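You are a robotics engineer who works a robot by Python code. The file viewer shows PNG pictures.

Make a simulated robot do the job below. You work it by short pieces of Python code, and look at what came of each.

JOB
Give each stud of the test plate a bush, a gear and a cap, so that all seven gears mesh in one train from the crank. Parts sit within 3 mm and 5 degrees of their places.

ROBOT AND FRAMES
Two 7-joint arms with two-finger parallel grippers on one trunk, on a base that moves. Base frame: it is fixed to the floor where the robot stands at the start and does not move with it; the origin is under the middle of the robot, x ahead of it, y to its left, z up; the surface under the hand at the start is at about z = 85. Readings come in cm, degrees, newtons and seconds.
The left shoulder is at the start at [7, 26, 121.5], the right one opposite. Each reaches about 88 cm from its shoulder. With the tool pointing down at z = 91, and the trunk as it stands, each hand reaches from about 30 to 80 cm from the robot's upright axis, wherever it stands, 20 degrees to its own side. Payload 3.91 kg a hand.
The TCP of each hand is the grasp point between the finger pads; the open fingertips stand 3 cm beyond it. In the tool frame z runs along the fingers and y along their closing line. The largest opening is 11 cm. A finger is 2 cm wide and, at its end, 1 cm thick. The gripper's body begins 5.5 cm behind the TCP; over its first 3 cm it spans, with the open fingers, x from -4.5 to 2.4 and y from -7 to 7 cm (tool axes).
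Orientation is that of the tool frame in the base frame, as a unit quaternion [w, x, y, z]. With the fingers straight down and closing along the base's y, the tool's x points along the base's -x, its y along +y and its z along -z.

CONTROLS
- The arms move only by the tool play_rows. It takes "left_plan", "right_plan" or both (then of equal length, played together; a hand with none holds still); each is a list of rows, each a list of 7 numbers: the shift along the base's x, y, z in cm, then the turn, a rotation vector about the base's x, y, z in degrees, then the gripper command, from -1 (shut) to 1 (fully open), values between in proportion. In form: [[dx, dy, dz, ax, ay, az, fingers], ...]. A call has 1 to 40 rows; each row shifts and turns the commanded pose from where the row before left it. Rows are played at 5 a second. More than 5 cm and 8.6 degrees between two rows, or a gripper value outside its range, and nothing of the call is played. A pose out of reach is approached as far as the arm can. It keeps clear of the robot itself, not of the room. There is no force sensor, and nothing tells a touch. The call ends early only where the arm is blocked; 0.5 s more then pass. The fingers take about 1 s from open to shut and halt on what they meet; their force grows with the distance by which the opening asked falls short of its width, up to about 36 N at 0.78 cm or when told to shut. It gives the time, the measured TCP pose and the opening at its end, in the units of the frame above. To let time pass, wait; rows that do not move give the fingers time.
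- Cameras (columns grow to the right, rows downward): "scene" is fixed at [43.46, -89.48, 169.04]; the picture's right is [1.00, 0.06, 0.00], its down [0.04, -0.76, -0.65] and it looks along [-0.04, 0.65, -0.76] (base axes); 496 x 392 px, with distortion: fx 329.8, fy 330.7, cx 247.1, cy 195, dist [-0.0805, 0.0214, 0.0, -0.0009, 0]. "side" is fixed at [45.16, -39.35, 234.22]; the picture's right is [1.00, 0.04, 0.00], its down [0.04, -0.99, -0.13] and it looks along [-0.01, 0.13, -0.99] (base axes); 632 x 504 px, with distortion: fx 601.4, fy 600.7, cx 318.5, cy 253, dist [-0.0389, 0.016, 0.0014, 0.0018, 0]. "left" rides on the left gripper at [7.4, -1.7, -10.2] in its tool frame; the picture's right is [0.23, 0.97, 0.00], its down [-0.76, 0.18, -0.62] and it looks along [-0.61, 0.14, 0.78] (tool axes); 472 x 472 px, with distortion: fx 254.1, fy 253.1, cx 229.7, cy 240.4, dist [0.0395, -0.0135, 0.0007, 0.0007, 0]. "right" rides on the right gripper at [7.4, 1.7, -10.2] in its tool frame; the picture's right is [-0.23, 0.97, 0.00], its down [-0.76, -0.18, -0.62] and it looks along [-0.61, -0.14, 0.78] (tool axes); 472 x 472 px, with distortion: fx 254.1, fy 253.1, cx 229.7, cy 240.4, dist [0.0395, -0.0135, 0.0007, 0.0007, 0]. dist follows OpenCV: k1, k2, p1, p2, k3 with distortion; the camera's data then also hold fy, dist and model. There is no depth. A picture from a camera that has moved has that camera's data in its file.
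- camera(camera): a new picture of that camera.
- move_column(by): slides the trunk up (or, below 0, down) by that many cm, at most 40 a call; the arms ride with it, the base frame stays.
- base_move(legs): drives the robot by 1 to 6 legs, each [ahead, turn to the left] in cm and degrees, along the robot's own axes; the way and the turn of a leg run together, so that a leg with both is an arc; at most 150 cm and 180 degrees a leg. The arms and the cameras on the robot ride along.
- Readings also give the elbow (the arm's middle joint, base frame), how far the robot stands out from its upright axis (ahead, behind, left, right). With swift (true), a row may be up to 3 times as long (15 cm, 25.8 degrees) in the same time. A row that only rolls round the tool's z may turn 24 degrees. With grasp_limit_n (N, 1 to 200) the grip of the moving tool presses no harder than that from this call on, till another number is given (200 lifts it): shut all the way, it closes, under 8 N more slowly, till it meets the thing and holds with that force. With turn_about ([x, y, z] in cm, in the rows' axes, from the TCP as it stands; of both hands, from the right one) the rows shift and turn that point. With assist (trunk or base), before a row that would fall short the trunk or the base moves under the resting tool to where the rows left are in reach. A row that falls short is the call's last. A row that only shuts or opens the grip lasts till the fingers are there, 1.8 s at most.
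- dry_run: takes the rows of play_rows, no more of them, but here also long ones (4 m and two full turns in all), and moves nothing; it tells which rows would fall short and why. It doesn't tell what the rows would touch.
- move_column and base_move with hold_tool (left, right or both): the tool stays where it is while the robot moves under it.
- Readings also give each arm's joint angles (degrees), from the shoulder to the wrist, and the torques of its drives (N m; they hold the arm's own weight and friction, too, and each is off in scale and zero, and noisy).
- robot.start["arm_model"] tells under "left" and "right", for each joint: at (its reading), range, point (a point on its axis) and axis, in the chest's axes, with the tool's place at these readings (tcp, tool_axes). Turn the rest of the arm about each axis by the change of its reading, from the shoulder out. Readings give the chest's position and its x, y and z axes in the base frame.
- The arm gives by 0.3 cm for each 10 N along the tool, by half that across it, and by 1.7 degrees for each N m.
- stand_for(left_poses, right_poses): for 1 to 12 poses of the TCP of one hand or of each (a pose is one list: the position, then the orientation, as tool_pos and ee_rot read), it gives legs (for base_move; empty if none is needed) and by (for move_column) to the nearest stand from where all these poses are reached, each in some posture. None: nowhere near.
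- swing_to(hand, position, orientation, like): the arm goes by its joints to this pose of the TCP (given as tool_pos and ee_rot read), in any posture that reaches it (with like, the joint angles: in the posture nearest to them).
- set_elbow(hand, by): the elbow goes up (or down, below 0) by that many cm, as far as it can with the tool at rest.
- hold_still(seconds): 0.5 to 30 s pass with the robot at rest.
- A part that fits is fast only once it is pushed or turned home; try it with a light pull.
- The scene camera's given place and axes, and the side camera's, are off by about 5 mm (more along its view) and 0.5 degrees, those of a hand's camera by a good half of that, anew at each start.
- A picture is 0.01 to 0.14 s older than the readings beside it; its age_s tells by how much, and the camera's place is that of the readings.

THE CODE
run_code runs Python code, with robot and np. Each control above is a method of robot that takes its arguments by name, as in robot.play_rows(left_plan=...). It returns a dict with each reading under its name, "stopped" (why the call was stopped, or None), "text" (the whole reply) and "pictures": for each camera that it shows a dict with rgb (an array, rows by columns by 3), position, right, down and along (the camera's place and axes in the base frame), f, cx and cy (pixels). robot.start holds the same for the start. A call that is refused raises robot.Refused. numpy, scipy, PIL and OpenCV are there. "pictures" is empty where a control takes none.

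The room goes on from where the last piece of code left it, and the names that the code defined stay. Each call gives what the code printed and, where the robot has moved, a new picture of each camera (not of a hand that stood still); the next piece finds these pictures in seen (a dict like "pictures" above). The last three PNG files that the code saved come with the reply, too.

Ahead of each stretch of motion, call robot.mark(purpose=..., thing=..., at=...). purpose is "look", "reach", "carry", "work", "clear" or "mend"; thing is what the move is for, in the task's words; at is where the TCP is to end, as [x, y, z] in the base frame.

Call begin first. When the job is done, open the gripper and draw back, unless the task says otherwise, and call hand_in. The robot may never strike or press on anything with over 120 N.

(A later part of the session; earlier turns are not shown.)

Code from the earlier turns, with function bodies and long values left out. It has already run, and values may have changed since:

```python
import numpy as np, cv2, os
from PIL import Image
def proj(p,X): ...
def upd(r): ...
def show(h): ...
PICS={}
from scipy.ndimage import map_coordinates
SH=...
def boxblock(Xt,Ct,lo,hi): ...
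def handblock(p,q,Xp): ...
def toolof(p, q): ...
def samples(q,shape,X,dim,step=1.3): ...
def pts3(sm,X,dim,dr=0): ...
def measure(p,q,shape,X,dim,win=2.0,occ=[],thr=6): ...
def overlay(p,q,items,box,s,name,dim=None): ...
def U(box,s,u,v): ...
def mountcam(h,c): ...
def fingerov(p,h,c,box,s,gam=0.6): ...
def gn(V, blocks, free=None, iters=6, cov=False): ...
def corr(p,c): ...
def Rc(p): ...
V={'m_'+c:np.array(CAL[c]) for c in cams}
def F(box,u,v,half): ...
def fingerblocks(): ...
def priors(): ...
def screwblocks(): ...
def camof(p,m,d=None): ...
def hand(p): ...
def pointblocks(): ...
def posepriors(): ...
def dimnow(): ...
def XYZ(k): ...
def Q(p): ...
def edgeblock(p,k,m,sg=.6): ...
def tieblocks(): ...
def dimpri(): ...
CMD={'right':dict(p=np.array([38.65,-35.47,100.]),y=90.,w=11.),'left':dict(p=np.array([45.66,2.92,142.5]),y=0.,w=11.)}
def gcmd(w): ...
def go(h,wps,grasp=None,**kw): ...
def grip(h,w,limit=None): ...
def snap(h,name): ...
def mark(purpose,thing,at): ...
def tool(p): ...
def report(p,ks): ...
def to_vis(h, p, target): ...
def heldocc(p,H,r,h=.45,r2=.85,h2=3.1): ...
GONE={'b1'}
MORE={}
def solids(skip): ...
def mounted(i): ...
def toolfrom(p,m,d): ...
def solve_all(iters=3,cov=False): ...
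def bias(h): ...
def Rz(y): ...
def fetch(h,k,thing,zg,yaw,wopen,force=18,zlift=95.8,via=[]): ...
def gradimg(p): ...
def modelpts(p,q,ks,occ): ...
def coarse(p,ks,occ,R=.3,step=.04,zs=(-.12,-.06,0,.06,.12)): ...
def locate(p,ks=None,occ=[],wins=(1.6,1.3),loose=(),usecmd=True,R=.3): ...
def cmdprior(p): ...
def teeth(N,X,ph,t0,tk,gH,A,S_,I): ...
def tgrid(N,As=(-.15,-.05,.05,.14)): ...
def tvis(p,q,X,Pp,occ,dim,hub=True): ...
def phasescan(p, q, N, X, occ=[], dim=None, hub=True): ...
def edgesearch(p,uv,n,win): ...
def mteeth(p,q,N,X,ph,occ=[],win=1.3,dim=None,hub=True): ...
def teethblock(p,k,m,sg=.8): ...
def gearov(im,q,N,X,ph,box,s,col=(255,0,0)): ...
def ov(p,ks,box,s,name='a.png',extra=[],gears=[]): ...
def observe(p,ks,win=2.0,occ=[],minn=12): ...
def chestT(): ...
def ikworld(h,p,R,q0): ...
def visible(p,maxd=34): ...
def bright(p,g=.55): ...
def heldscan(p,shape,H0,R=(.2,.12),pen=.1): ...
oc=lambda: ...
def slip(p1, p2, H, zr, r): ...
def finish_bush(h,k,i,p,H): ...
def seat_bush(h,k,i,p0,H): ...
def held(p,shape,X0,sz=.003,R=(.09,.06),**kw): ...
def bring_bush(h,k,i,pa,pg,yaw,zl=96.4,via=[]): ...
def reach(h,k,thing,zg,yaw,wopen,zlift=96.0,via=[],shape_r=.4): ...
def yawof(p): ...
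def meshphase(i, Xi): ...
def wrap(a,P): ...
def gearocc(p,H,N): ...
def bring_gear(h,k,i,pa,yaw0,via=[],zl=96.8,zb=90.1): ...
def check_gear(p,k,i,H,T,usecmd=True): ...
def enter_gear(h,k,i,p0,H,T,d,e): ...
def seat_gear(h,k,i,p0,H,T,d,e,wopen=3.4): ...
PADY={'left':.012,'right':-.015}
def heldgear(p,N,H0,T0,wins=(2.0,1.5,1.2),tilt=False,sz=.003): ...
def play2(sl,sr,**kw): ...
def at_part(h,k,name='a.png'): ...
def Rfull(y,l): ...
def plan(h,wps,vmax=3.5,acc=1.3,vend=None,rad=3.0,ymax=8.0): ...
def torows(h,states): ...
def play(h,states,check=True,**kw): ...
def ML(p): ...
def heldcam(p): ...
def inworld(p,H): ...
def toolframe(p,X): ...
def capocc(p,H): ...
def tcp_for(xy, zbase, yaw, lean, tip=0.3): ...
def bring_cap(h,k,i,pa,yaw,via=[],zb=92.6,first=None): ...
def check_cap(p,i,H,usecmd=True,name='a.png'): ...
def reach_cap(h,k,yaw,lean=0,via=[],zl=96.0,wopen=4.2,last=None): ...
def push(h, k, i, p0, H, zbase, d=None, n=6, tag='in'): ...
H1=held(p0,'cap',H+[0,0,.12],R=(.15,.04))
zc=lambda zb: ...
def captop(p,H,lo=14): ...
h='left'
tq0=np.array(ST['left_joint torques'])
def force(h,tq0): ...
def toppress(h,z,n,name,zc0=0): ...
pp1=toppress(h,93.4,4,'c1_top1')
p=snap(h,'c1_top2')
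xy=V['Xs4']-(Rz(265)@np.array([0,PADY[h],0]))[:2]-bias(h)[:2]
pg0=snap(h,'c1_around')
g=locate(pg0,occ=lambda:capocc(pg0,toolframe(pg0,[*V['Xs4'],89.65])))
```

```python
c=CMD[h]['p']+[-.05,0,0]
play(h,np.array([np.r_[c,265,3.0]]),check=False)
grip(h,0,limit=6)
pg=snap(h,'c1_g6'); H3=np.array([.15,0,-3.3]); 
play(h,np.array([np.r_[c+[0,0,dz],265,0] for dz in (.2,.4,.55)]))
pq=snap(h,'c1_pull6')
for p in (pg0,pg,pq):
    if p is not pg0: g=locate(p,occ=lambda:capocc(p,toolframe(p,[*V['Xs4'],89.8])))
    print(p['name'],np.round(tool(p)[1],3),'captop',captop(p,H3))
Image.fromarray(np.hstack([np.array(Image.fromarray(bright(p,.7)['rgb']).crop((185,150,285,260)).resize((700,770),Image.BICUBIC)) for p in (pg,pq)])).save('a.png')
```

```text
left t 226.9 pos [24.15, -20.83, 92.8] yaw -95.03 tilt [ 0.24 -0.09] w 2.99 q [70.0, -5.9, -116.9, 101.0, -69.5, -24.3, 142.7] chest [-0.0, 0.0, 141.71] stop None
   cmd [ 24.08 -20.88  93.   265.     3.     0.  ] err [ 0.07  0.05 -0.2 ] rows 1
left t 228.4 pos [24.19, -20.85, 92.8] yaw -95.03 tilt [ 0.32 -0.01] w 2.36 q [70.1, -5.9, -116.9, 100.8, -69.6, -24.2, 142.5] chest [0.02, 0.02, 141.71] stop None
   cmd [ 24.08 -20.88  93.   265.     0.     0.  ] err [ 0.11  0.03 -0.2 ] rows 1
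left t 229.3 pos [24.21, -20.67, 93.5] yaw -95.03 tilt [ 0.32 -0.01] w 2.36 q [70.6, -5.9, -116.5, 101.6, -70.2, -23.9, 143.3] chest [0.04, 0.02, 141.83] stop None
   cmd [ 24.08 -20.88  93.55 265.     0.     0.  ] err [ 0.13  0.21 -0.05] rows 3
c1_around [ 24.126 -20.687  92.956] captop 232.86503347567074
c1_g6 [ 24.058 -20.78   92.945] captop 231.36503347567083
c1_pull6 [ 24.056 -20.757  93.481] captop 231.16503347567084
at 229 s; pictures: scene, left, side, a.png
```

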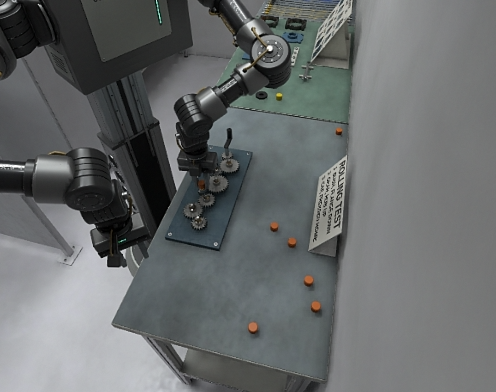

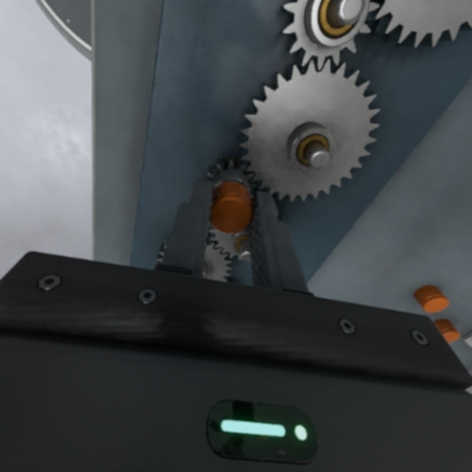

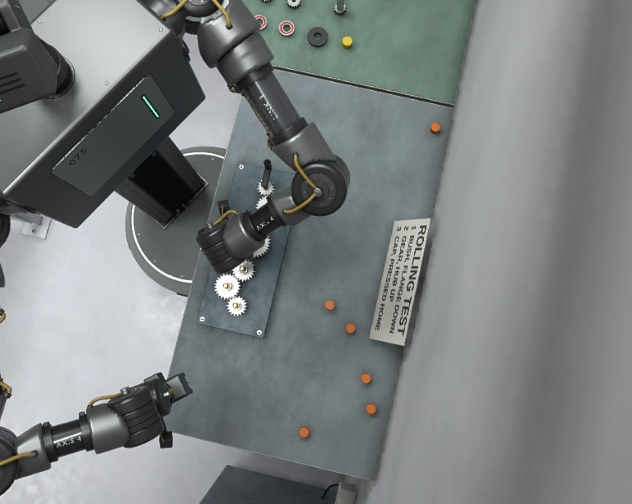

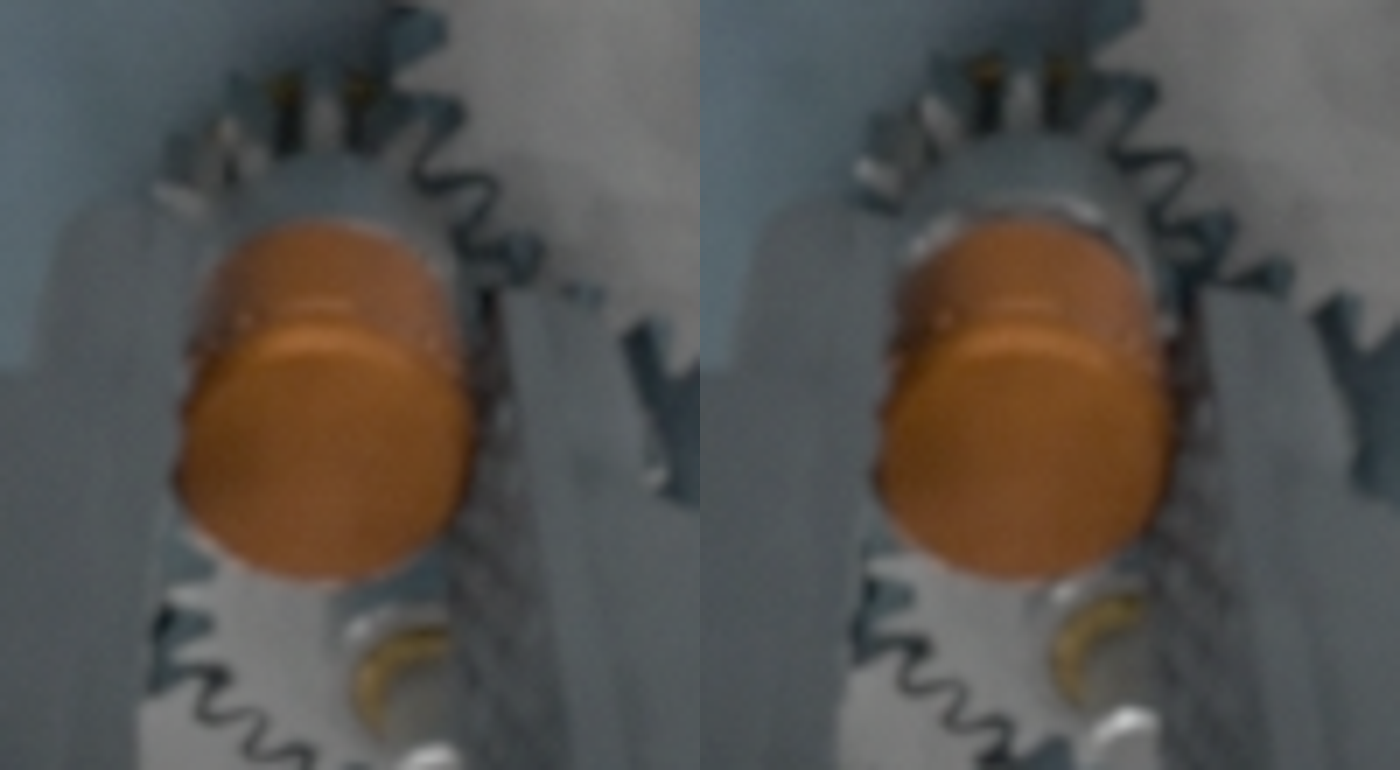

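```python
for n,p in PICS.items():
    if n.startswith('c1_') and 'd_'+n in V:
        try:
            t=tool(p)[1]; ct=captop(p,H1) if n not in('c1_free','c1_top1','c1_top2','c1_at','c1_closed') else np.nan
            Hz=-3.161+(ct-captop(PICS['c1_over3'],H1))/10
            print('%-11s tool'%n,np.round(t,3),'cmd',np.round(p['cmd']['p'],2),'captop %.2f'%ct,'foot %.2f'%(t[2]+Hz), {k:p[k] for k in p if k in('w','width','time','t')})
        except Exception as e: print(n,e)
print(list(PICS['c1_pull3'].keys()))
print(dimnow()); print(SH['cap'])
```

```text
c1_at       tool [ 38.795 -26.442  88.221] cmd [ 38.78 -26.54  88.22] captop nan foot nan {'w': 4.16}
c1_over     tool [ 24.183 -20.724  94.59 ] cmd [ 24.14 -20.81  94.68] captop 232.06 foot 91.28 {'w': 2.29}
c1_in       tool [ 24.056 -20.839  93.605] cmd [ 24.04 -20.87  93.65] captop 232.16 foot 90.30 {'w': 2.29}
c1_p1       tool [ 24.058 -20.84   92.787] cmd [ 24.04 -20.84  92.55] captop 232.26 foot 89.50 {'w': 2.29}
c1_p2       tool [ 24.055 -20.834  92.786] cmd [ 24.04 -20.84  92.11] captop 232.36 foot 89.50 {'w': 2.29}
c1_pull     tool [ 24.061 -20.786  93.104] cmd [ 24.04 -20.84  93.16] captop 232.26 foot 89.81 {'w': 2.29}
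c1_over2    tool [ 24.029 -20.803  94.743] cmd [ 24.04 -20.8   94.86] captop 232.06 foot 91.43 {'w': 2.29}
c1_p3       tool [ 24.052 -20.832  92.697] cmd [ 24.07 -20.78  91.9 ] captop 233.16 foot 89.50 {'w': 2.29}
c1_zero     tool [ 24.059 -20.835  92.678] cmd [ 24.07 -20.78  92.72] captop 233.36 foot 89.50 {'w': 2.26}
c1_pull2    tool [ 24.07  -20.67   93.154] cmd [ 24.07 -20.78  93.25] captop 233.66 foot 90.00 {'w': 2.38}
c1_over3    tool [ 24.066 -20.782  94.587] cmd [ 24.07 -20.78  94.7 ] captop 233.56 foot 91.43 {'w': 2.25}
c1_near     tool [ 24.076 -20.694  92.918] cmd [ 24.06 -20.75  92.95] captop 233.76 foot 89.78 {'w': 2.25}
c1_p4       tool [ 24.062 -20.719  92.746] cmd [ 24.05 -20.78  91.99] captop 234.36 foot 89.67 {'w': 2.25}
c1_zero2    tool [ 24.062 -20.707  92.74 ] cmd [ 24.05 -20.78  92.67] captop 234.46 foot 89.67 {'w': 2.35}
c1_pull3    tool [ 24.05  -20.696  93.522] cmd [ 24.05 -20.78  93.63] captop 230.16 foot 90.02 {'w': 2.35}
c1_pull4    tool [ 24.072 -20.704  94.066] cmd [ 24.05 -20.78  94.13] captop 230.26 foot 90.57 {'w': 2.35}
c1_over4    tool [ 24.035 -20.708  95.142] cmd [ 24.05 -20.78  95.18] captop 230.06 foot 91.63 {'w': 2.28}
c1_in4      tool [ 24.094 -20.73   93.213] cmd [ 24.05 -20.77  92.94] captop 230.26 foot 89.72 {'w': 2.28}
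c1_free     tool [ 24.039 -20.785  94.841] cmd [ 24.05 -20.84  94.9 ] captop nan foot nan {'w': 3.07}
c1_top1     tool [ 23.994 -20.741  94.722] cmd [ 24.05 -20.84  93.4 ] captop nan foot nan {'w': 0.0}
c1_top2     tool [ 24.164 -21.095  94.684] cmd [ 24.1  -21.12  94.72] captop nan foot nan {'w': 0.0}
c1_around   tool [ 24.126 -20.687  92.956] cmd [ 24.13 -20.88  93.  ] captop 232.96 foot 89.73 {'w': 3.2}
c1_g6       tool [ 24.058 -20.78   92.945] cmd [ 24.08 -20.88  93.  ] captop 231.46 foot 89.57 {'w': 2.36}
c1_pull6    tool [ 24.056 -20.757  93.481] cmd [ 24.08 -20.88  93.55] captop 231.36 foot 90.10 {'w': 2.36}
['position', 'right', 'down', 'along', 'f', 'cx', 'cy', 'fy', 'dist', 'model', 'age_s', 'rgb', 'cam', 'name', 'tp', 'tq', 'w', 'cmd', 'gx', 'gy', 'spl', 'ks', 'occ', 'gone', 'objs']
{'zt': 84.93959726876218, 'zp': 86.54675738757274, 'zero': 0.0, 'bR': 0.7759332111436171, 'bH': 3.0856079363610363, 'bI': 0.5522940341629743, 'fR': 1.265264324333229, 'fH': 0.42059129063384376, 'cR': 1.1536545727294563, 'cRt': 1.181551108277545, 'cH': 1.785730768108289, 'cH2': 1.2945069205080875, 'sR': 0.47993697037161287, 'sH': 4.3, 'sH2': 4.31316479572449, 'wR': 0.5557516493480372, 'wH': 0.03612104455033219, 'hR': 1.1424157783253213, 'hI': 0.885115558708769, 'hH': 2.4653278603445035, 'gH': 1.1792206103250955, 't0': 0.12672364522456134, 'tk': 0.3301666413673551, 'zg': 87.02817885003907}
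{'e': [('cRt', 'cH', 'top'), ('cR', 'zero', 'near'), ('cR', ('zero', 'cH2'), 'side')], 's': [('cRt', 'zero', 'cH')]}
at 229 s; pictures: none, as the robot has not moved
```

```python
import io,contextlib
for n in ['c1_p1','c1_p2','c1_p3','c1_zero','c1_p4','c1_zero2','c1_in4','c1_free','c1_around','c1_g6']:
    p=PICS[n]; out=[]
    H0=toolframe(p,[*V['Xs4'],89.62])
    with contextlib.redirect_stdout(io.StringIO()): Hh=held(p,'cap',H0,R=(.12,.1))
    print('%-10s'%n,'H',np.round(Hh,3),'cap-stud',np.round(inworld(p,Hh)[:2]-V['Xs4'],3))
ims=[]
for n in ['c1_p2','c1_p3','c1_p4','c1_in4','c1_around','c1_g6']:
    ims.append(ov(bright(PICS[n],.6),[],(200,155,265,240),7,None,extra=[('cap',np.r_[V['Xs4'],89.62])]))
Image.fromarray(np.vstack([np.hstack(ims[:3]),np.hstack(ims[3:])])).save('a.png')
```

```text
c1_p1      H [ 2.000e-03  1.100e-02 -3.167e+00] cap-stud [-0.001 -0.004]
c1_p2      H [ 0.004  0.012 -3.166] cap-stud [-0.001 -0.004]
c1_p3      H [-3.000e-03  2.700e-02 -3.077e+00] cap-stud [ 0.014 -0.004]
c1_zero    H [-2.000e-03  2.200e-02 -3.058e+00] cap-stud [ 0.011 -0.005]
c1_p4      H [ 0.1    0.039 -3.127] cap-stud [ 0.028 -0.002]
c1_zero2   H [ 0.103  0.028 -3.121] cap-stud [0.017 0.002]
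c1_in4     H [ 0.152  0.02  -3.593] cap-stud [ 0.037 -0.071]
c1_free    H [ 0.074  0.028 -5.221] cap-stud [-0.006 -0.001]
c1_around  H [ 0.18  -0.041 -3.335] cap-stud [ 0.009 -0.036]
c1_g6      H [ 0.054  0.026 -3.325] cap-stud [ 0.02  -0.002]
at 229 s; pictures: a.png
```

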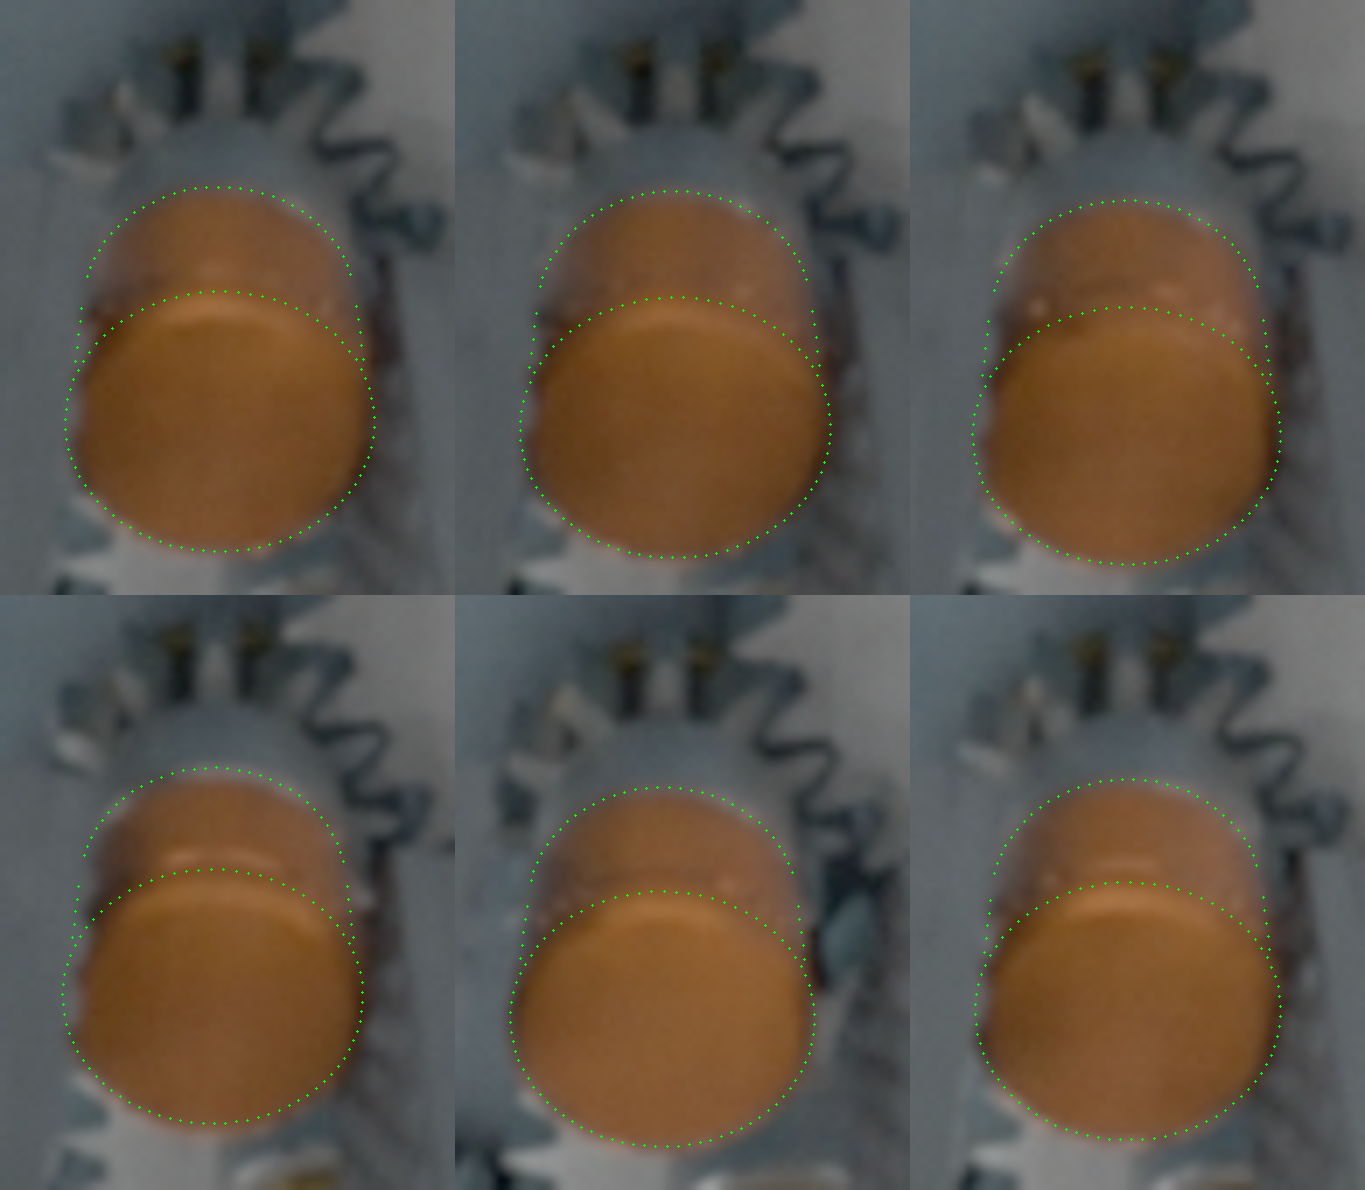

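```python
def capedges(p,xy,z=89.62,show_=False):
    q=Q(p); im=p['rgb'].astype(float); ch=(im[...,0]-im[...,2])/(im[...,0]+im[...,2]+10)
    a0=np.arctan2(*(q['position'][:2]-xy)[::-1]); out=[]
    for nm,r,zz,angs in (('far top',1.2,z+1.8,a0+np.pi+np.radians(np.arange(-50,51,10))),('near foot',1.17,z,a0+np.radians(np.arange(-40,41,10)))):
        res=[]
        for a in angs:
            P=lambda rr:np.r_[xy+rr*np.array([np.cos(a),np.sin(a)]),zz]
            rs=np.arange(r-.35,r+.35,.005); uv=proj(q,np.array([P(rr) for rr in rs])); pr=map_coordinates(ch,[uv[:,1],uv[:,0]],order=1)
            hi=pr[:20].mean(); lo=pr[-20:].mean(); res.append(rs[np.argmax(pr<(hi+lo)/2)]-r)
        res=np.array(res); aa=angs-angs.mean(); co=np.linalg.lstsq(np.c_[np.cos(aa),np.sin(aa)],res,rcond=None)[0]; out+=list(co)
    return np.array(out)
for n in ['c1_p1','c1_p2','c1_p3','c1_zero','c1_near','c1_p4','c1_zero2','c1_in4','c1_free','c1_closed','c1_top1','c1_top2','c1_around','c1_g6','c1_pull','c1_pull3']:
    p=PICS[n]
    if 'd_'+n not in V: locate(p,occ=lambda:capocc(p,toolframe(p,[*V['Xs4'],89.65])))
    print('%-10s'%n,np.round(capedges(p,V['Xs4']),3))
```

```text
c1_p1      [-0.025  0.003 -0.057  0.021]
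c1_p2      [-0.027  0.001 -0.053  0.02 ]
c1_p3      [-0.028  0.008 -0.052 -0.001]
c1_zero    [-0.018  0.009 -0.049  0.012]
c1_near    [ 0.043  0.016 -0.077  0.009]
c1_p4      [-0.028  0.003 -0.047  0.002]
c1_zero2   [-0.035 -0.004 -0.048  0.016]
c1_in4     [ 0.044  0.05  -0.104 -0.016]
c1_free    [ 0.002 -0.01  -0.053  0.011]
c1_closed  [-0.274 -0.159 -0.06   0.023]
c1_top1    [-0.367 -0.009 -0.06   0.032]
c1_top2    [-0.365  0.031 -0.048  0.006]
c1_around  [-0.011  0.013 -0.064  0.019]
c1_g6      [-0.025 -0.001 -0.061 -0.002]
c1_pull    [ 0.149  0.008 -0.14  -0.009]
c1_pull3   [ 0.202  0.003 -0.175 -0.01 ]
at 229 s; pictures: none, as the robot has not moved
```

```python
c=CMD[h]['p'].copy(); mark('work','cap',[c[0],c[1],92.3])
grip(h,0,limit=200)
play(h,np.array([np.r_[c+[0,0,dz],265,0] for dz in (.5,1.05,1.35)]))
p0=snap(h,'c1_over5')
H4=held(p0,'cap',[.05,.02,-3.33],R=(.1,.04))
d=check_cap(p0,4,H4)
p1,d=push(h,'c1',4,p0,H4,88.9,d=d*.6,n=6,tag='p5')
print(np.round(capedges(p1,V['Xs4']),3))
```

```text
left t 229.8 pos [24.22, -20.7, 93.49] yaw -94.94 tilt [ 0.32 -0.01] w 2.28 q [70.6, -5.9, -116.5, 101.6, -70.2, -23.9, 143.3] chest [0.09, -0.11, 141.78] stop None
   cmd [ 24.08 -20.88  93.55 265.     0.     0.  ] err [ 0.14  0.18 -0.06] rows 1
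left t 230.7 pos [24.15, -20.8, 94.75] yaw -95.03 tilt [ 0.32 -0.01] w 2.28 q [71.8, -5.9, -115.4, 103.6, -71.7, -23.2, 145.3] chest [0.1, -0.13, 141.77] stop None
   cmd [ 24.08 -20.88  94.9  265.     0.     0.  ] err [ 0.07  0.08 -0.15] rows 3
  held cap [ 0.055  0.038 -3.33 ] tilt [0. 0.] n 59 med 0.22
c1_over5 tool(vis) [ 24.025 -20.781  94.78 ] yaw -95.12 tilt [ 0.42 -0.03] d [-0.03  0.11 -0.06  0.    0.03  0.04]
   s2 [ 27.221 -12.031] n 21 med 0.65
   s3 [ 28.153 -17.535] n 33 med 0.23
   s5 [ 25.799 -24.581] n 14 med 0.13
   gF_m [ 27.234 -11.986] n 89 med 0.25
   gG_m [ 28.12 -17.54] n 126 med 0.25
   gB_m [ 24.109 -20.882] n 78 med 0.31
   gE_m [ 25.818 -24.611] n 14 med 0.28
cap base [ 24.083 -20.841  91.45 ] diff [-0.003  0.01 ] tool-cmd-bias [-0.003  0.037 -0.115]
left t 232.2 pos [24.2, -20.76, 92.9] yaw -95.03 tilt [ 0.32 -0.01] w 2.28 q [69.7, -5.7, -116.5, 100.6, -69.9, -24.5, 142.0] chest [-0.04, 0.14, 141.85] stop None
   cmd [ 24.08 -20.88  92.35 265.     0.     0.  ] err [0.12 0.12 0.55] rows 6
c1_p5 tool(vis) [ 24.049 -20.763  92.947] yaw -95.13 tilt [ 0.45 -0.15] d [ 0.06 -0.07  0.01  0.07  0.1  -0.03]
   s2 [ 27.216 -12.026] n 18 med 0.55
   s3 [ 28.155 -17.533] n 41 med 0.29
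   s5 [ 25.797 -24.582] n 16 med 0.15
   gF_m [ 27.235 -11.989] n 94 med 0.29
   gG_m [ 28.119 -17.54 ] n 136 med 0.15
   gB_m [ 24.106 -20.884] n 17 med 0.29
   gE_m [ 25.817 -24.611] n 45 med 0.11
cap base [ 24.109 -20.83   89.617] diff [-0.03  -0.001] tool-cmd-bias [0.024 0.05  0.601]
  >> asked 88.90 got 89.62 lag 0.72 slip px 0.10 [8.74, -1.07, 3.82, -0.12, 0.45, 0.52, -0.14]
[-0.033 -0.    -0.053  0.014]
at 232 s; pictures: scene, left, side, a.png
```

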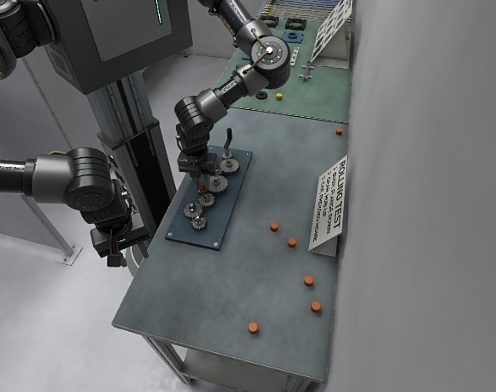

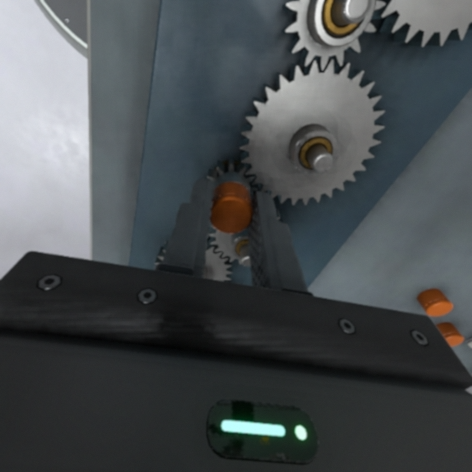

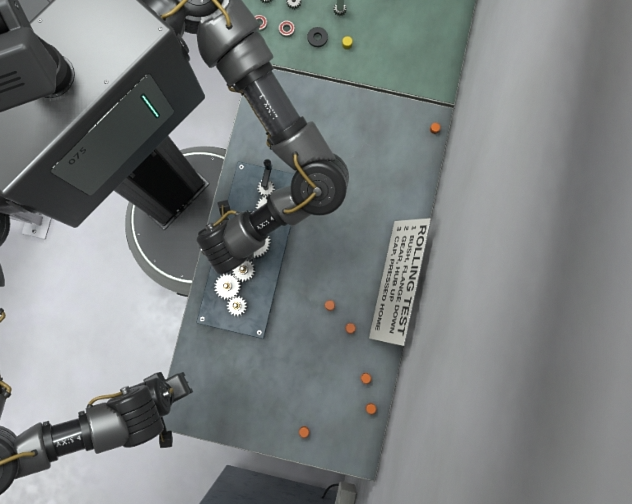

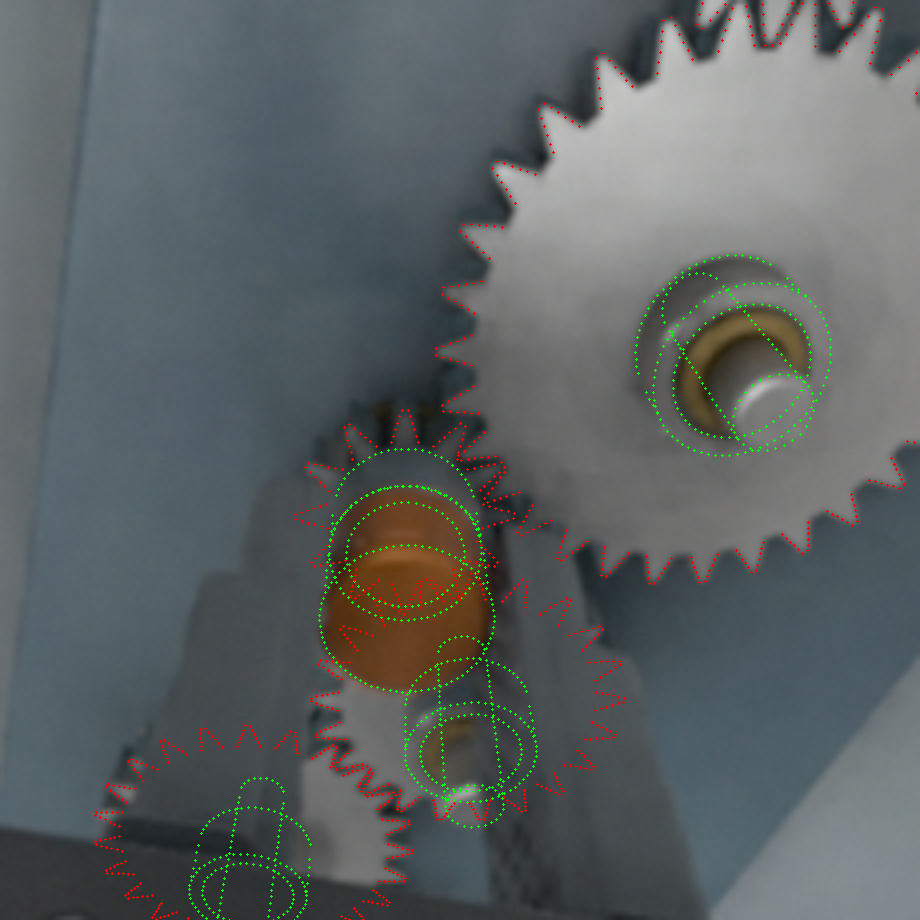

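```python
c=CMD[h]['p'].copy()
play(h,np.array([np.r_[c[:2],z,265,0] for z in (92.6,92.8)]))
grip(h,0,limit=1)
pz=snap(h,'c1_zero5')
play(h,np.array([np.r_[c[:2],z,265,0] for z in (92.9,93.0,93.1)]))
pq=snap(h,'c1_pull5')
for p in (pz,pq):
    locate(p,occ=lambda:capocc(p,toolframe(p,[*V['Xs4'],89.65])),usecmd=False)
    print(p['name'],np.round(tool(p)[1],3),'captop %.2f'%captop(p,H4),np.round(capedges(p,V['Xs4']),3))
```

```text
left t 232.9 pos [24.2, -20.76, 92.89] yaw -95.03 tilt [ 0.32 -0.01] w 2.28 q [70.2, -6.0, -117.3, 100.8, -69.1, -24.3, 142.5] chest [0.07, -0.06, 141.89] stop None
   cmd [ 24.08 -20.88  92.8  265.     0.     0.  ] err [0.12 0.12 0.09] rows 2
left t 233.8 pos [24.13, -20.81, 92.76] yaw -95.03 tilt [ 0.23 -0.25] w 2.38 q [70.0, -5.8, -117.5, 100.8, -68.7, -24.7, 142.2] chest [0.09, -0.09, 141.9] stop None
   cmd [ 24.08 -20.88  92.8  265.     0.     0.  ] err [ 0.05  0.07 -0.04] rows 1
left t 234.8 pos [24.11, -20.82, 92.84] yaw -95.03 tilt [ 0.15 -0.17] w 2.38 q [70.1, -5.9, -117.3, 100.9, -68.9, -24.4, 142.3] chest [0.1, -0.09, 141.91] stop None
   cmd [ 24.08 -20.88  93.1  265.     0.     0.  ] err [ 0.03  0.06 -0.26] rows 3
c1_zero5 [ 24.063 -20.722  92.779] captop 234.10 [-0.021 -0.001 -0.058  0.013]
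c1_pull5 [ 24.072 -20.735  92.893] captop 232.60 [-0.013 -0.003 -0.059  0.006]
at 235 s; pictures: scene, side
```

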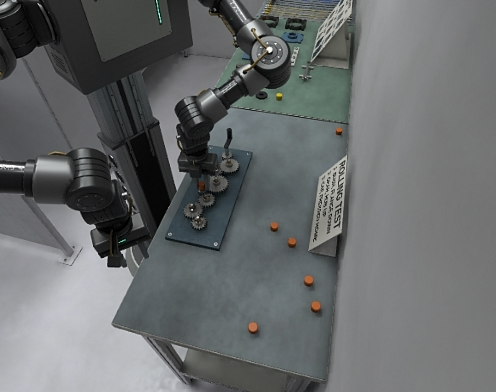

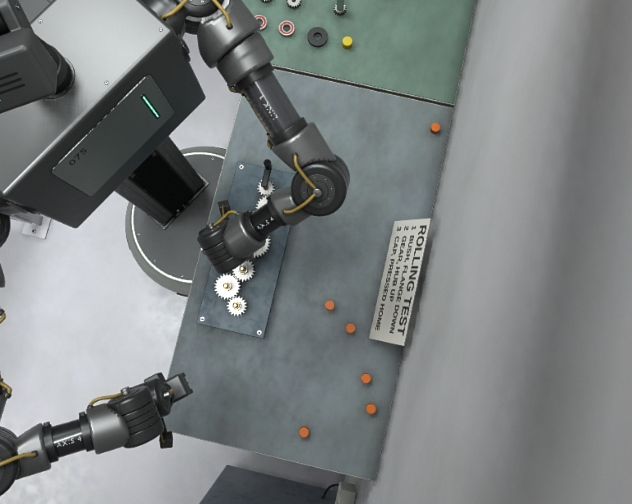

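```python
def capdone(i): 
    MORE['cap%d'%i]=[(np.r_[V['Xs%d'%i],0],1.3,89.55,91.5)]; GONE.add('s%d'%i)
capdone(4)
mark('clear','cap',CMD[h]['p']+[0,0,3])
grip(h,3.4,limit=200)
pa=reach_cap(h,'c2',265)
```

```text
left t 235.4 pos [24.23, -20.65, 92.94] yaw -95.03 tilt [ 0.32 -0.18] w 3.36 q [70.2, -5.8, -117.3, 101.2, -69.1, -24.5, 142.6] chest [0.08, -0.07, 141.91] stop None
   cmd [ 24.08 -20.88  93.1  265.     3.4    0.  ] err [ 0.15  0.23 -0.16] rows 1
left t 238.5 pos [47.31, -32.15, 87.97] yaw -94.94 tilt [ 0.32 -0.18] w 4.18 q [70.3, -6.9, -123.3, 41.8, -54.6, 7.7, 92.6] chest [0.12, -0.02, 141.76] stop None
   cmd [ 47.35 -32.25  88.24 265.     4.2    0.  ] err [-0.04  0.1  -0.27] rows 12
c2_at tool(vis) [ 47.276 -32.055  88.115] yaw -94.89 tilt [ 0.16 -0.25] d [-0.04 -0.08 -0.15  0.02 -0.01 -0.  ]
   c2 [ 47.296 -32.193] n 94 med 0.18
   part in tool [ 0.123  0.022 -3.184]
at 239 s; pictures: scene, left, side, c.png
```

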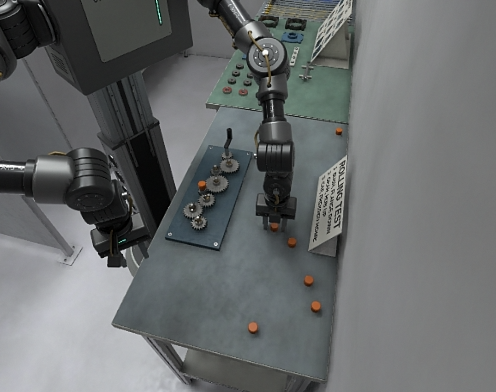

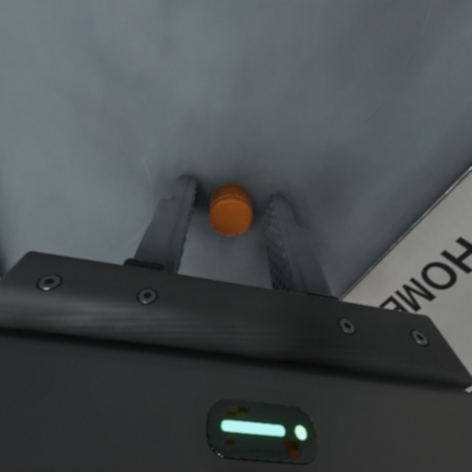

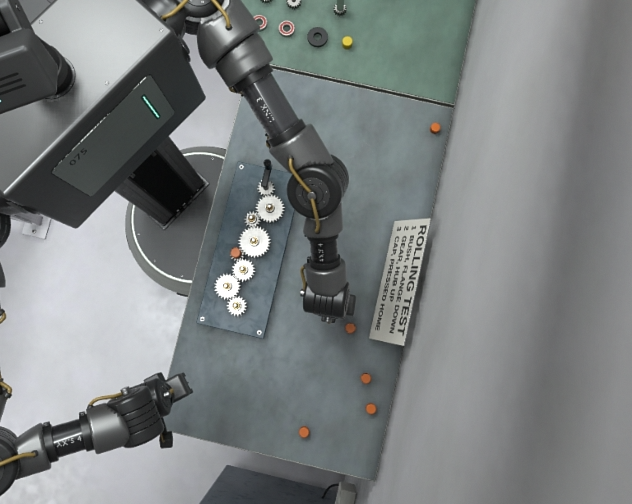

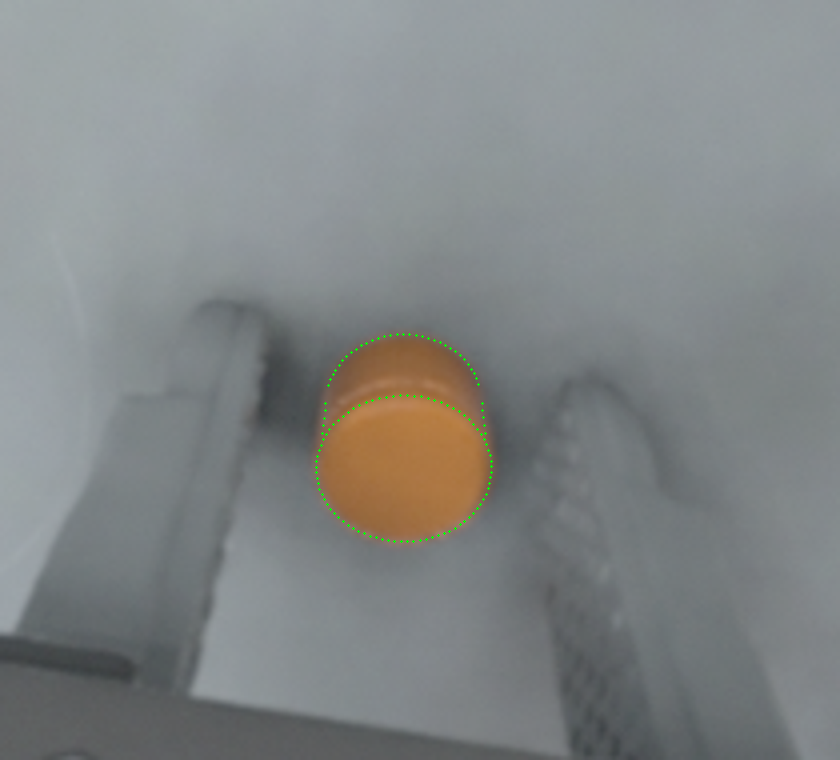

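```python
p0,H,d=bring_cap(h,'c2',5,pa,265)
```

```text
left t 239.3 pos [47.29, -32.2, 87.94] yaw -94.94 tilt [ 0.24 -0.09] w 2.29 q [70.2, -7.1, -123.4, 41.5, -54.6, 7.8, 92.5] chest [0.11, -0.05, 141.76] stop None
   cmd [ 47.35 -32.25  88.24 265.     0.     0.  ] err [-0.06  0.05 -0.3 ] rows 1
  held cap [ 0.103  0.026 -3.184] tilt [ 0. -0.] n 63 med 0.29
left t 242.2 pos [25.96, -24.47, 94.49] yaw -94.78 tilt [ 0.08 -0.08] w 2.29 q [72.9, -6.5, -114.4, 95.3, -69.2, -19.2, 137.5] chest [-0.04, 0.06, 141.84] stop None
   cmd [ 25.84 -24.54  94.66 265.     0.     0.  ] err [ 0.12  0.07 -0.17] rows 12
  slip [ 0.74  0.2  -1.2 ]
c2_over tool(vis) [ 25.89  -24.402  94.624] yaw -94.89 tilt [ 0.14 -0.27] d [-0.14  0.01  0.02 -0.17  0.04  0.01]
   s3 [ 28.164 -17.538] n 28 med 0.60
   gG_m [ 28.122 -17.537] n 151 med 0.24
   gE_m [ 25.816 -24.613] n 69 med 0.35
   gC_m [ 22.148 -28.815] n 23 med 0.17
cap base [ 25.908 -24.521  91.441] diff [-0.109 -0.064] tool-cmd-bias [ 0.099  0.075 -0.028]
at 242 s; pictures: scene, left, side, a.png
```

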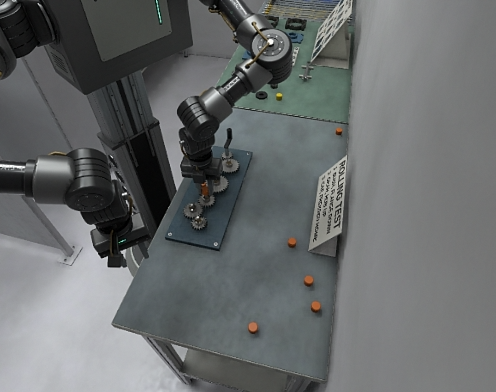

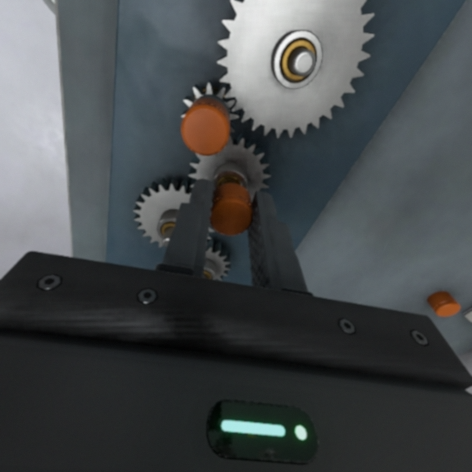

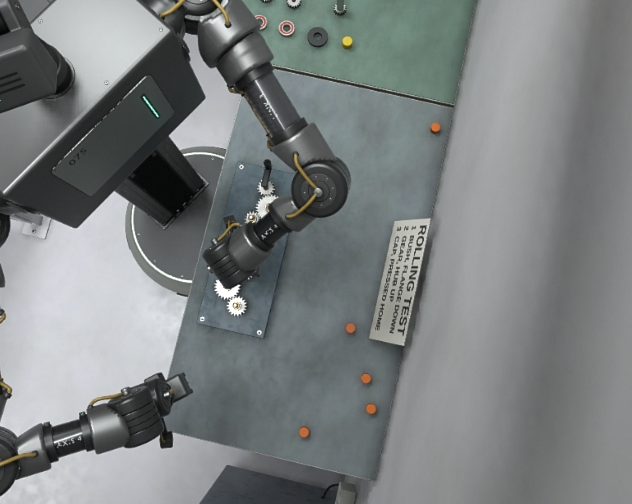

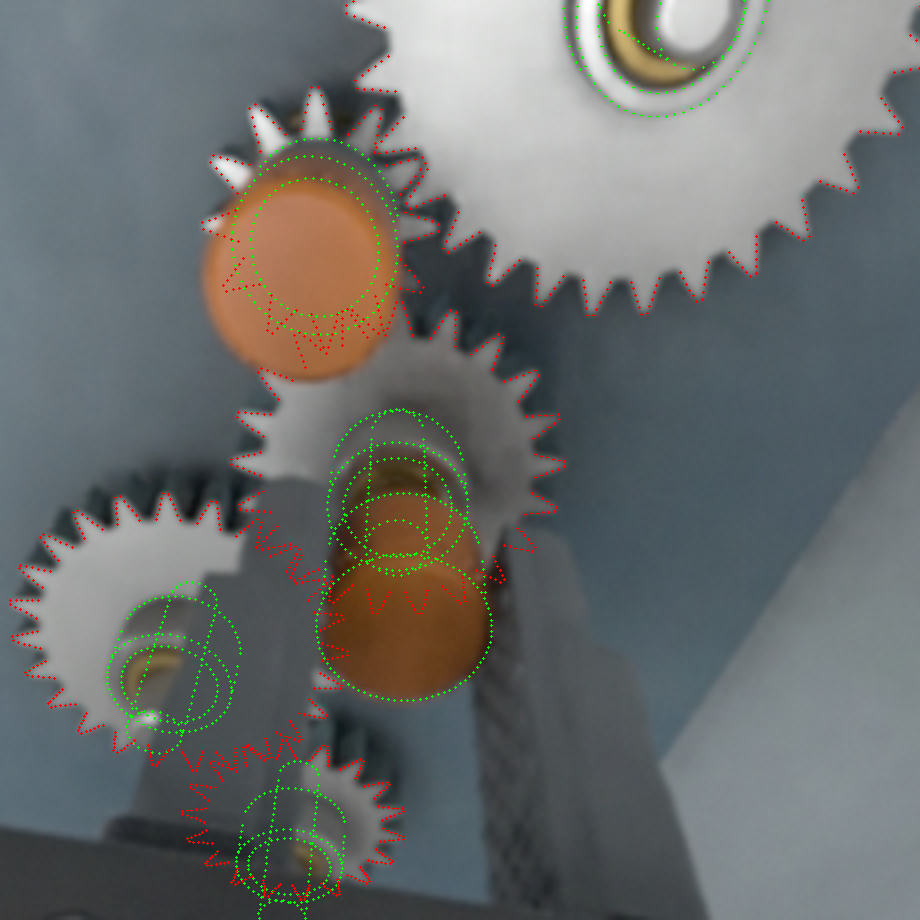

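```python
def seat_cap(h,k,i,p0,H,d,zpress=88.9):
    mark('carry','cap',CMD[h]['p']+[*d,-1.2])
    p,d=push(h,k,i,p0,H,90.25,d=d,n=4,tag='in')
    if inworld(p,H)[2]-90.25>.25: print('NOT IN'); return None
    mark('work','cap',CMD[h]['p']+[0,0,-.65])
    p,d=push(h,k,i,p0,H,zpress,d=d*.6,n=4,tag='press'); print('  edges',np.round(capedges(p,V['Xs%d'%i]),3)); return p
def tug(h,k,i,p0,H,dz=.33):
    c=CMD[h]; zs=p0['cmd']['p'][2]+89.62-inworld(p0,H)[2]; xy=c['p'][:2]; z0=c['p'][2]; y=c['y']
    play(h,np.array([np.r_[xy,z,y,0] for z in ((z0+zs-.25)/2,zs-.25)]))
    grip(h,0,limit=1); pz=snap(h,k+'_zero')
    play(h,np.array([np.r_[xy,zs-.25+dz*f,y,0] for f in (1/3,2/3,1)])); pq=snap(h,k+'_tug')
    for p in (pz,pq):
        locate(p,occ=lambda:capocc(p,toolframe(p,[*V['Xs%d'%i],89.65])),usecmd=False)
        print(p['name'],np.round(tool(p)[1],3),'captop %.2f'%captop(p,H),np.round(capedges(p,V['Xs%d'%i]),3))
    return pq
print(captop(PICS['c2_grip'],H),captop(p0,H))
p1=seat_cap(h,'c2',5,p0,H,d)
```

```text
233.63287027966695 233.43287027966696
left t 243.5 pos [25.82, -24.48, 93.41] yaw -94.78 tilt [ 0.23 -0.25] w 2.29 q [71.4, -6.8, -115.2, 93.4, -68.1, -20.0, 136.0] chest [-0.06, 0.05, 141.83] stop None
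   cmd [ 25.73 -24.61  93.47 265.     0.     0.  ] err [ 0.09  0.13 -0.06] rows 4
c2_in tool(vis) [ 25.726 -24.443  93.405] yaw -94.96 tilt [ 0.24 -0.39] d [ 0.07 -0.05 -0.14 -0.08  0.1   0.04]
   s3 [ 28.163 -17.541] n 33 med 0.79
   gG_m [ 28.121 -17.538] n 166 med 0.27
   gB_m [ 24.107 -20.882] n 14 med 0.32
   gE_m [ 25.817 -24.613] n 34 med 0.44
   gC_m [ 22.147 -28.815] n 17 med 0.17
cap base [ 25.75  -24.57   90.221] diff [ 0.05  -0.016] tool-cmd-bias [ 0.044  0.097 -0.057]
  >> asked 90.25 got 90.22 lag -0.03 slip px 0.20 [16.36, -2.06, 8.06, 1.15, 0.16, 0.52, -0.08]
left t 244.7 pos [25.82, -24.54, 92.73] yaw -94.78 tilt [ 0.23 -0.25] w 2.29 q [70.7, -6.9, -115.6, 91.8, -67.5, -20.2, 134.5] chest [-0.01, 0.1, 141.93] stop None
   cmd [ 25.76 -24.62  92.12 265.     0.     0.  ] err [0.06 0.08 0.61] rows 4
c2_press tool(vis) [ 25.748 -24.483  92.808] yaw -94.96 tilt [ 0.39 -0.41] d [-0.01 -0.11 -0.05 -0.11  0.05  0.04]
   s3 [ 28.164 -17.543] n 26 med 0.40
   gG_m [ 28.12  -17.539] n 165 med 0.25
   gB_m [ 24.107 -20.884] n 15 med 0.28
   gE_m [ 25.818 -24.612] n 12 med 0.21
   gC_m [ 22.147 -28.815] n 21 med 0.25
cap base [ 25.78  -24.61   89.625] diff [0.02  0.024] tool-cmd-bias [0.036 0.068 0.696]
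  >> asked 88.90 got 89.62 lag 0.72 slip px 0.20 [11.2, -1.89, 4.82, -1.02, 0.72, 0.26, -0.04]
  edges [-0.028 -0.056 -0.068  0.023]
at 245 s; pictures: scene, left, side, a.png
```

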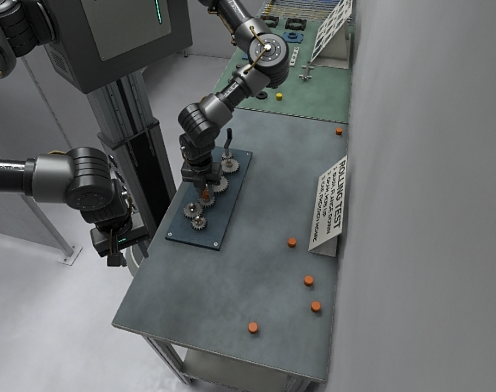

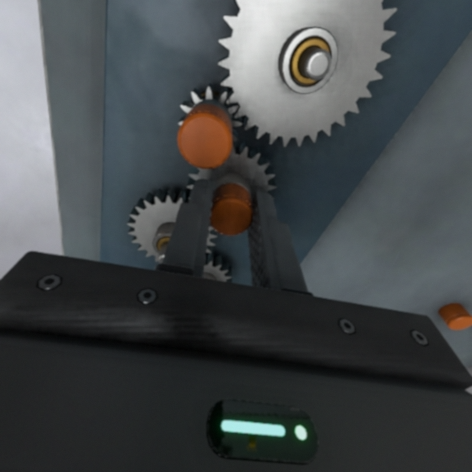

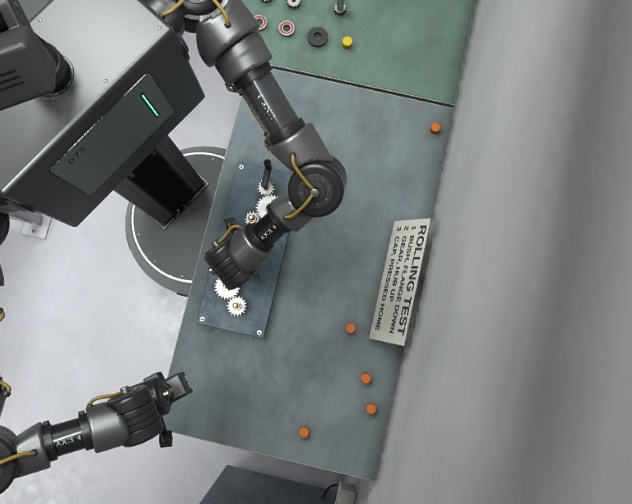

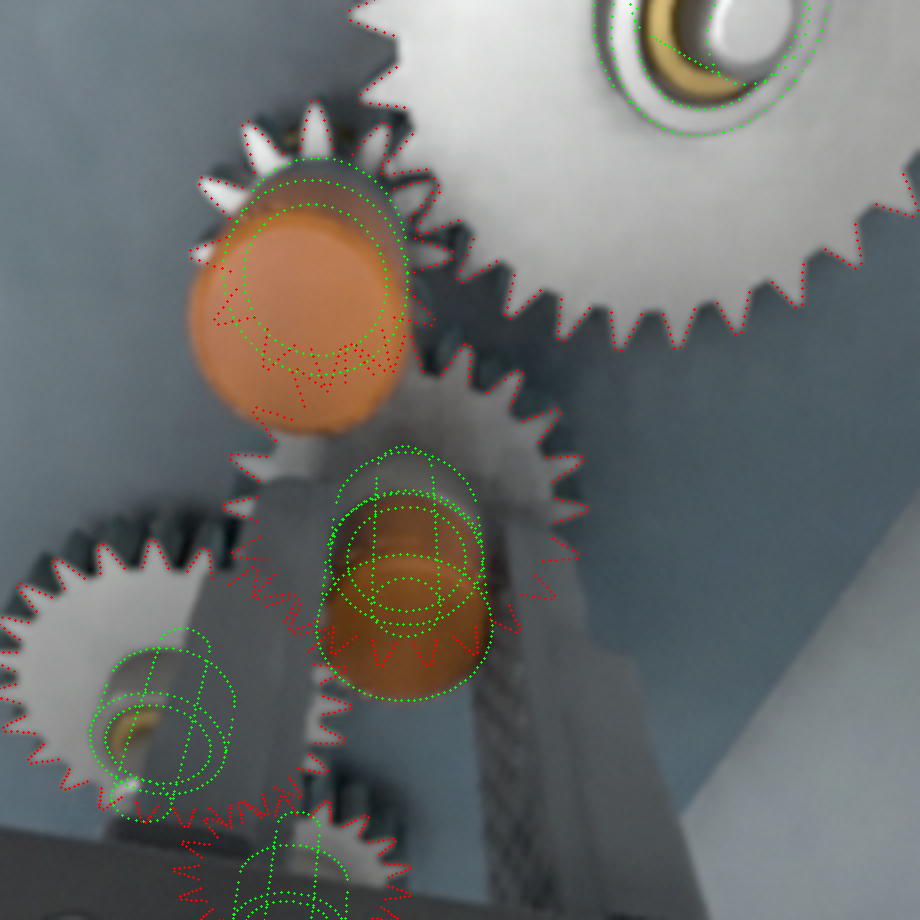

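```python
pq=tug(h,'c2',5,p0,H)
```

```text
left t 245.3 pos [25.82, -24.55, 92.73] yaw -94.94 tilt [ 0.15 -0.17] w 2.29 q [70.7, -6.8, -115.5, 92.2, -67.6, -20.3, 134.7] chest [-0.06, 0.07, 141.89] stop None
   cmd [ 25.76 -24.62  92.59 265.     0.     0.  ] err [0.06 0.07 0.14] rows 2
left t 246.3 pos [25.87, -24.53, 92.63] yaw -95.19 tilt [ 0.06 -0.41] w 2.39 q [70.6, -6.7, -115.6, 92.2, -67.3, -20.5, 134.4] chest [-0.08, -0.15, 141.99] stop None
   cmd [ 25.76 -24.62  92.59 265.     0.     0.  ] err [0.11 0.09 0.04] rows 1
left t 247.1 pos [25.88, -24.5, 92.68] yaw -95.19 tilt [ 0.06 -0.41] w 2.39 q [70.6, -6.6, -115.5, 92.4, -67.5, -20.5, 134.6] chest [-0.05, -0.2, 141.99] stop None
   cmd [ 25.76 -24.62  92.92 265.     0.     0.  ] err [ 0.12  0.12 -0.24] rows 3
c2_zero [ 25.717 -24.497  92.794] captop 234.82 [ 0.057 -0.094 -0.106  0.072]
c2_tug [ 25.736 -24.458  92.788] captop 234.92 [ 0.02  -0.077 -0.069  0.059]
at 247 s; pictures: scene, side
```

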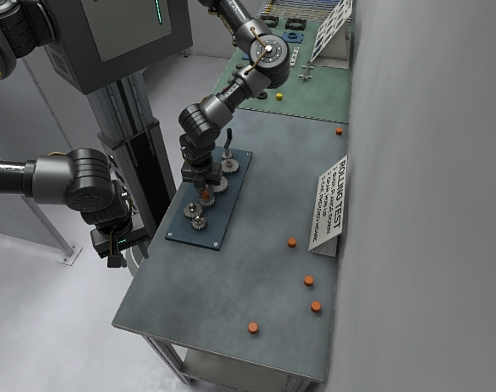

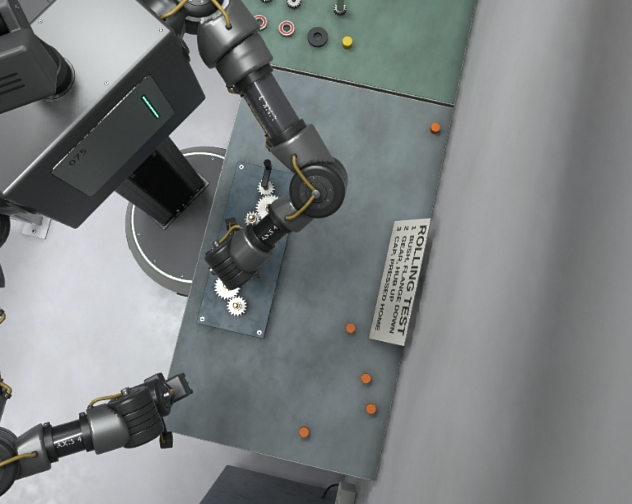

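```python
c=CMD[h]['p'].copy()
play(h,np.array([np.r_[c+[0,0,dz],265,0] for dz in (.08,.16)]))
pq2=snap(h,'c2_tug2')
def look(p,i,H):
    oc=lambda:capocc(p,toolframe(p,[*V['Xs%d'%i],89.65]))
    locate(p,occ=oc,usecmd=False); solve_all(2); locate(p,occ=oc,usecmd=False,R=0); solve_all(2)
    print(p['name'],np.round(tool(p)[1],3),'captop %.2f'%captop(p,H),np.round(capedges(p,V['Xs%d'%i]),3))
for p in (p1,PICS['c2_zero'],pq,pq2): look(p,5,H)
```

```text
left t 247.9 pos [25.81, -24.61, 92.82] yaw -95.19 tilt [ 0.23 -0.25] w 2.39 q [70.7, -6.7, -115.4, 92.4, -67.7, -20.3, 134.8] chest [-0.06, -0.16, 141.99] stop None
   cmd [ 25.76 -24.62  93.08 265.     0.     0.  ] err [ 0.05  0.01 -0.26] rows 2
c2_press [ 25.752 -24.476  92.816] captop 233.53 [-0.029 -0.051 -0.064  0.019]
c2_zero [ 25.758 -24.499  92.668] captop 234.83 [-0.025 -0.052 -0.057  0.038]
c2_tug [ 25.763 -24.469  92.708] captop 234.93 [-0.021 -0.055 -0.053  0.037]
c2_tug2 [ 25.762 -24.464  92.859] captop 233.63 [-0.019 -0.05  -0.057  0.026]
at 248 s; pictures: scene, side
```

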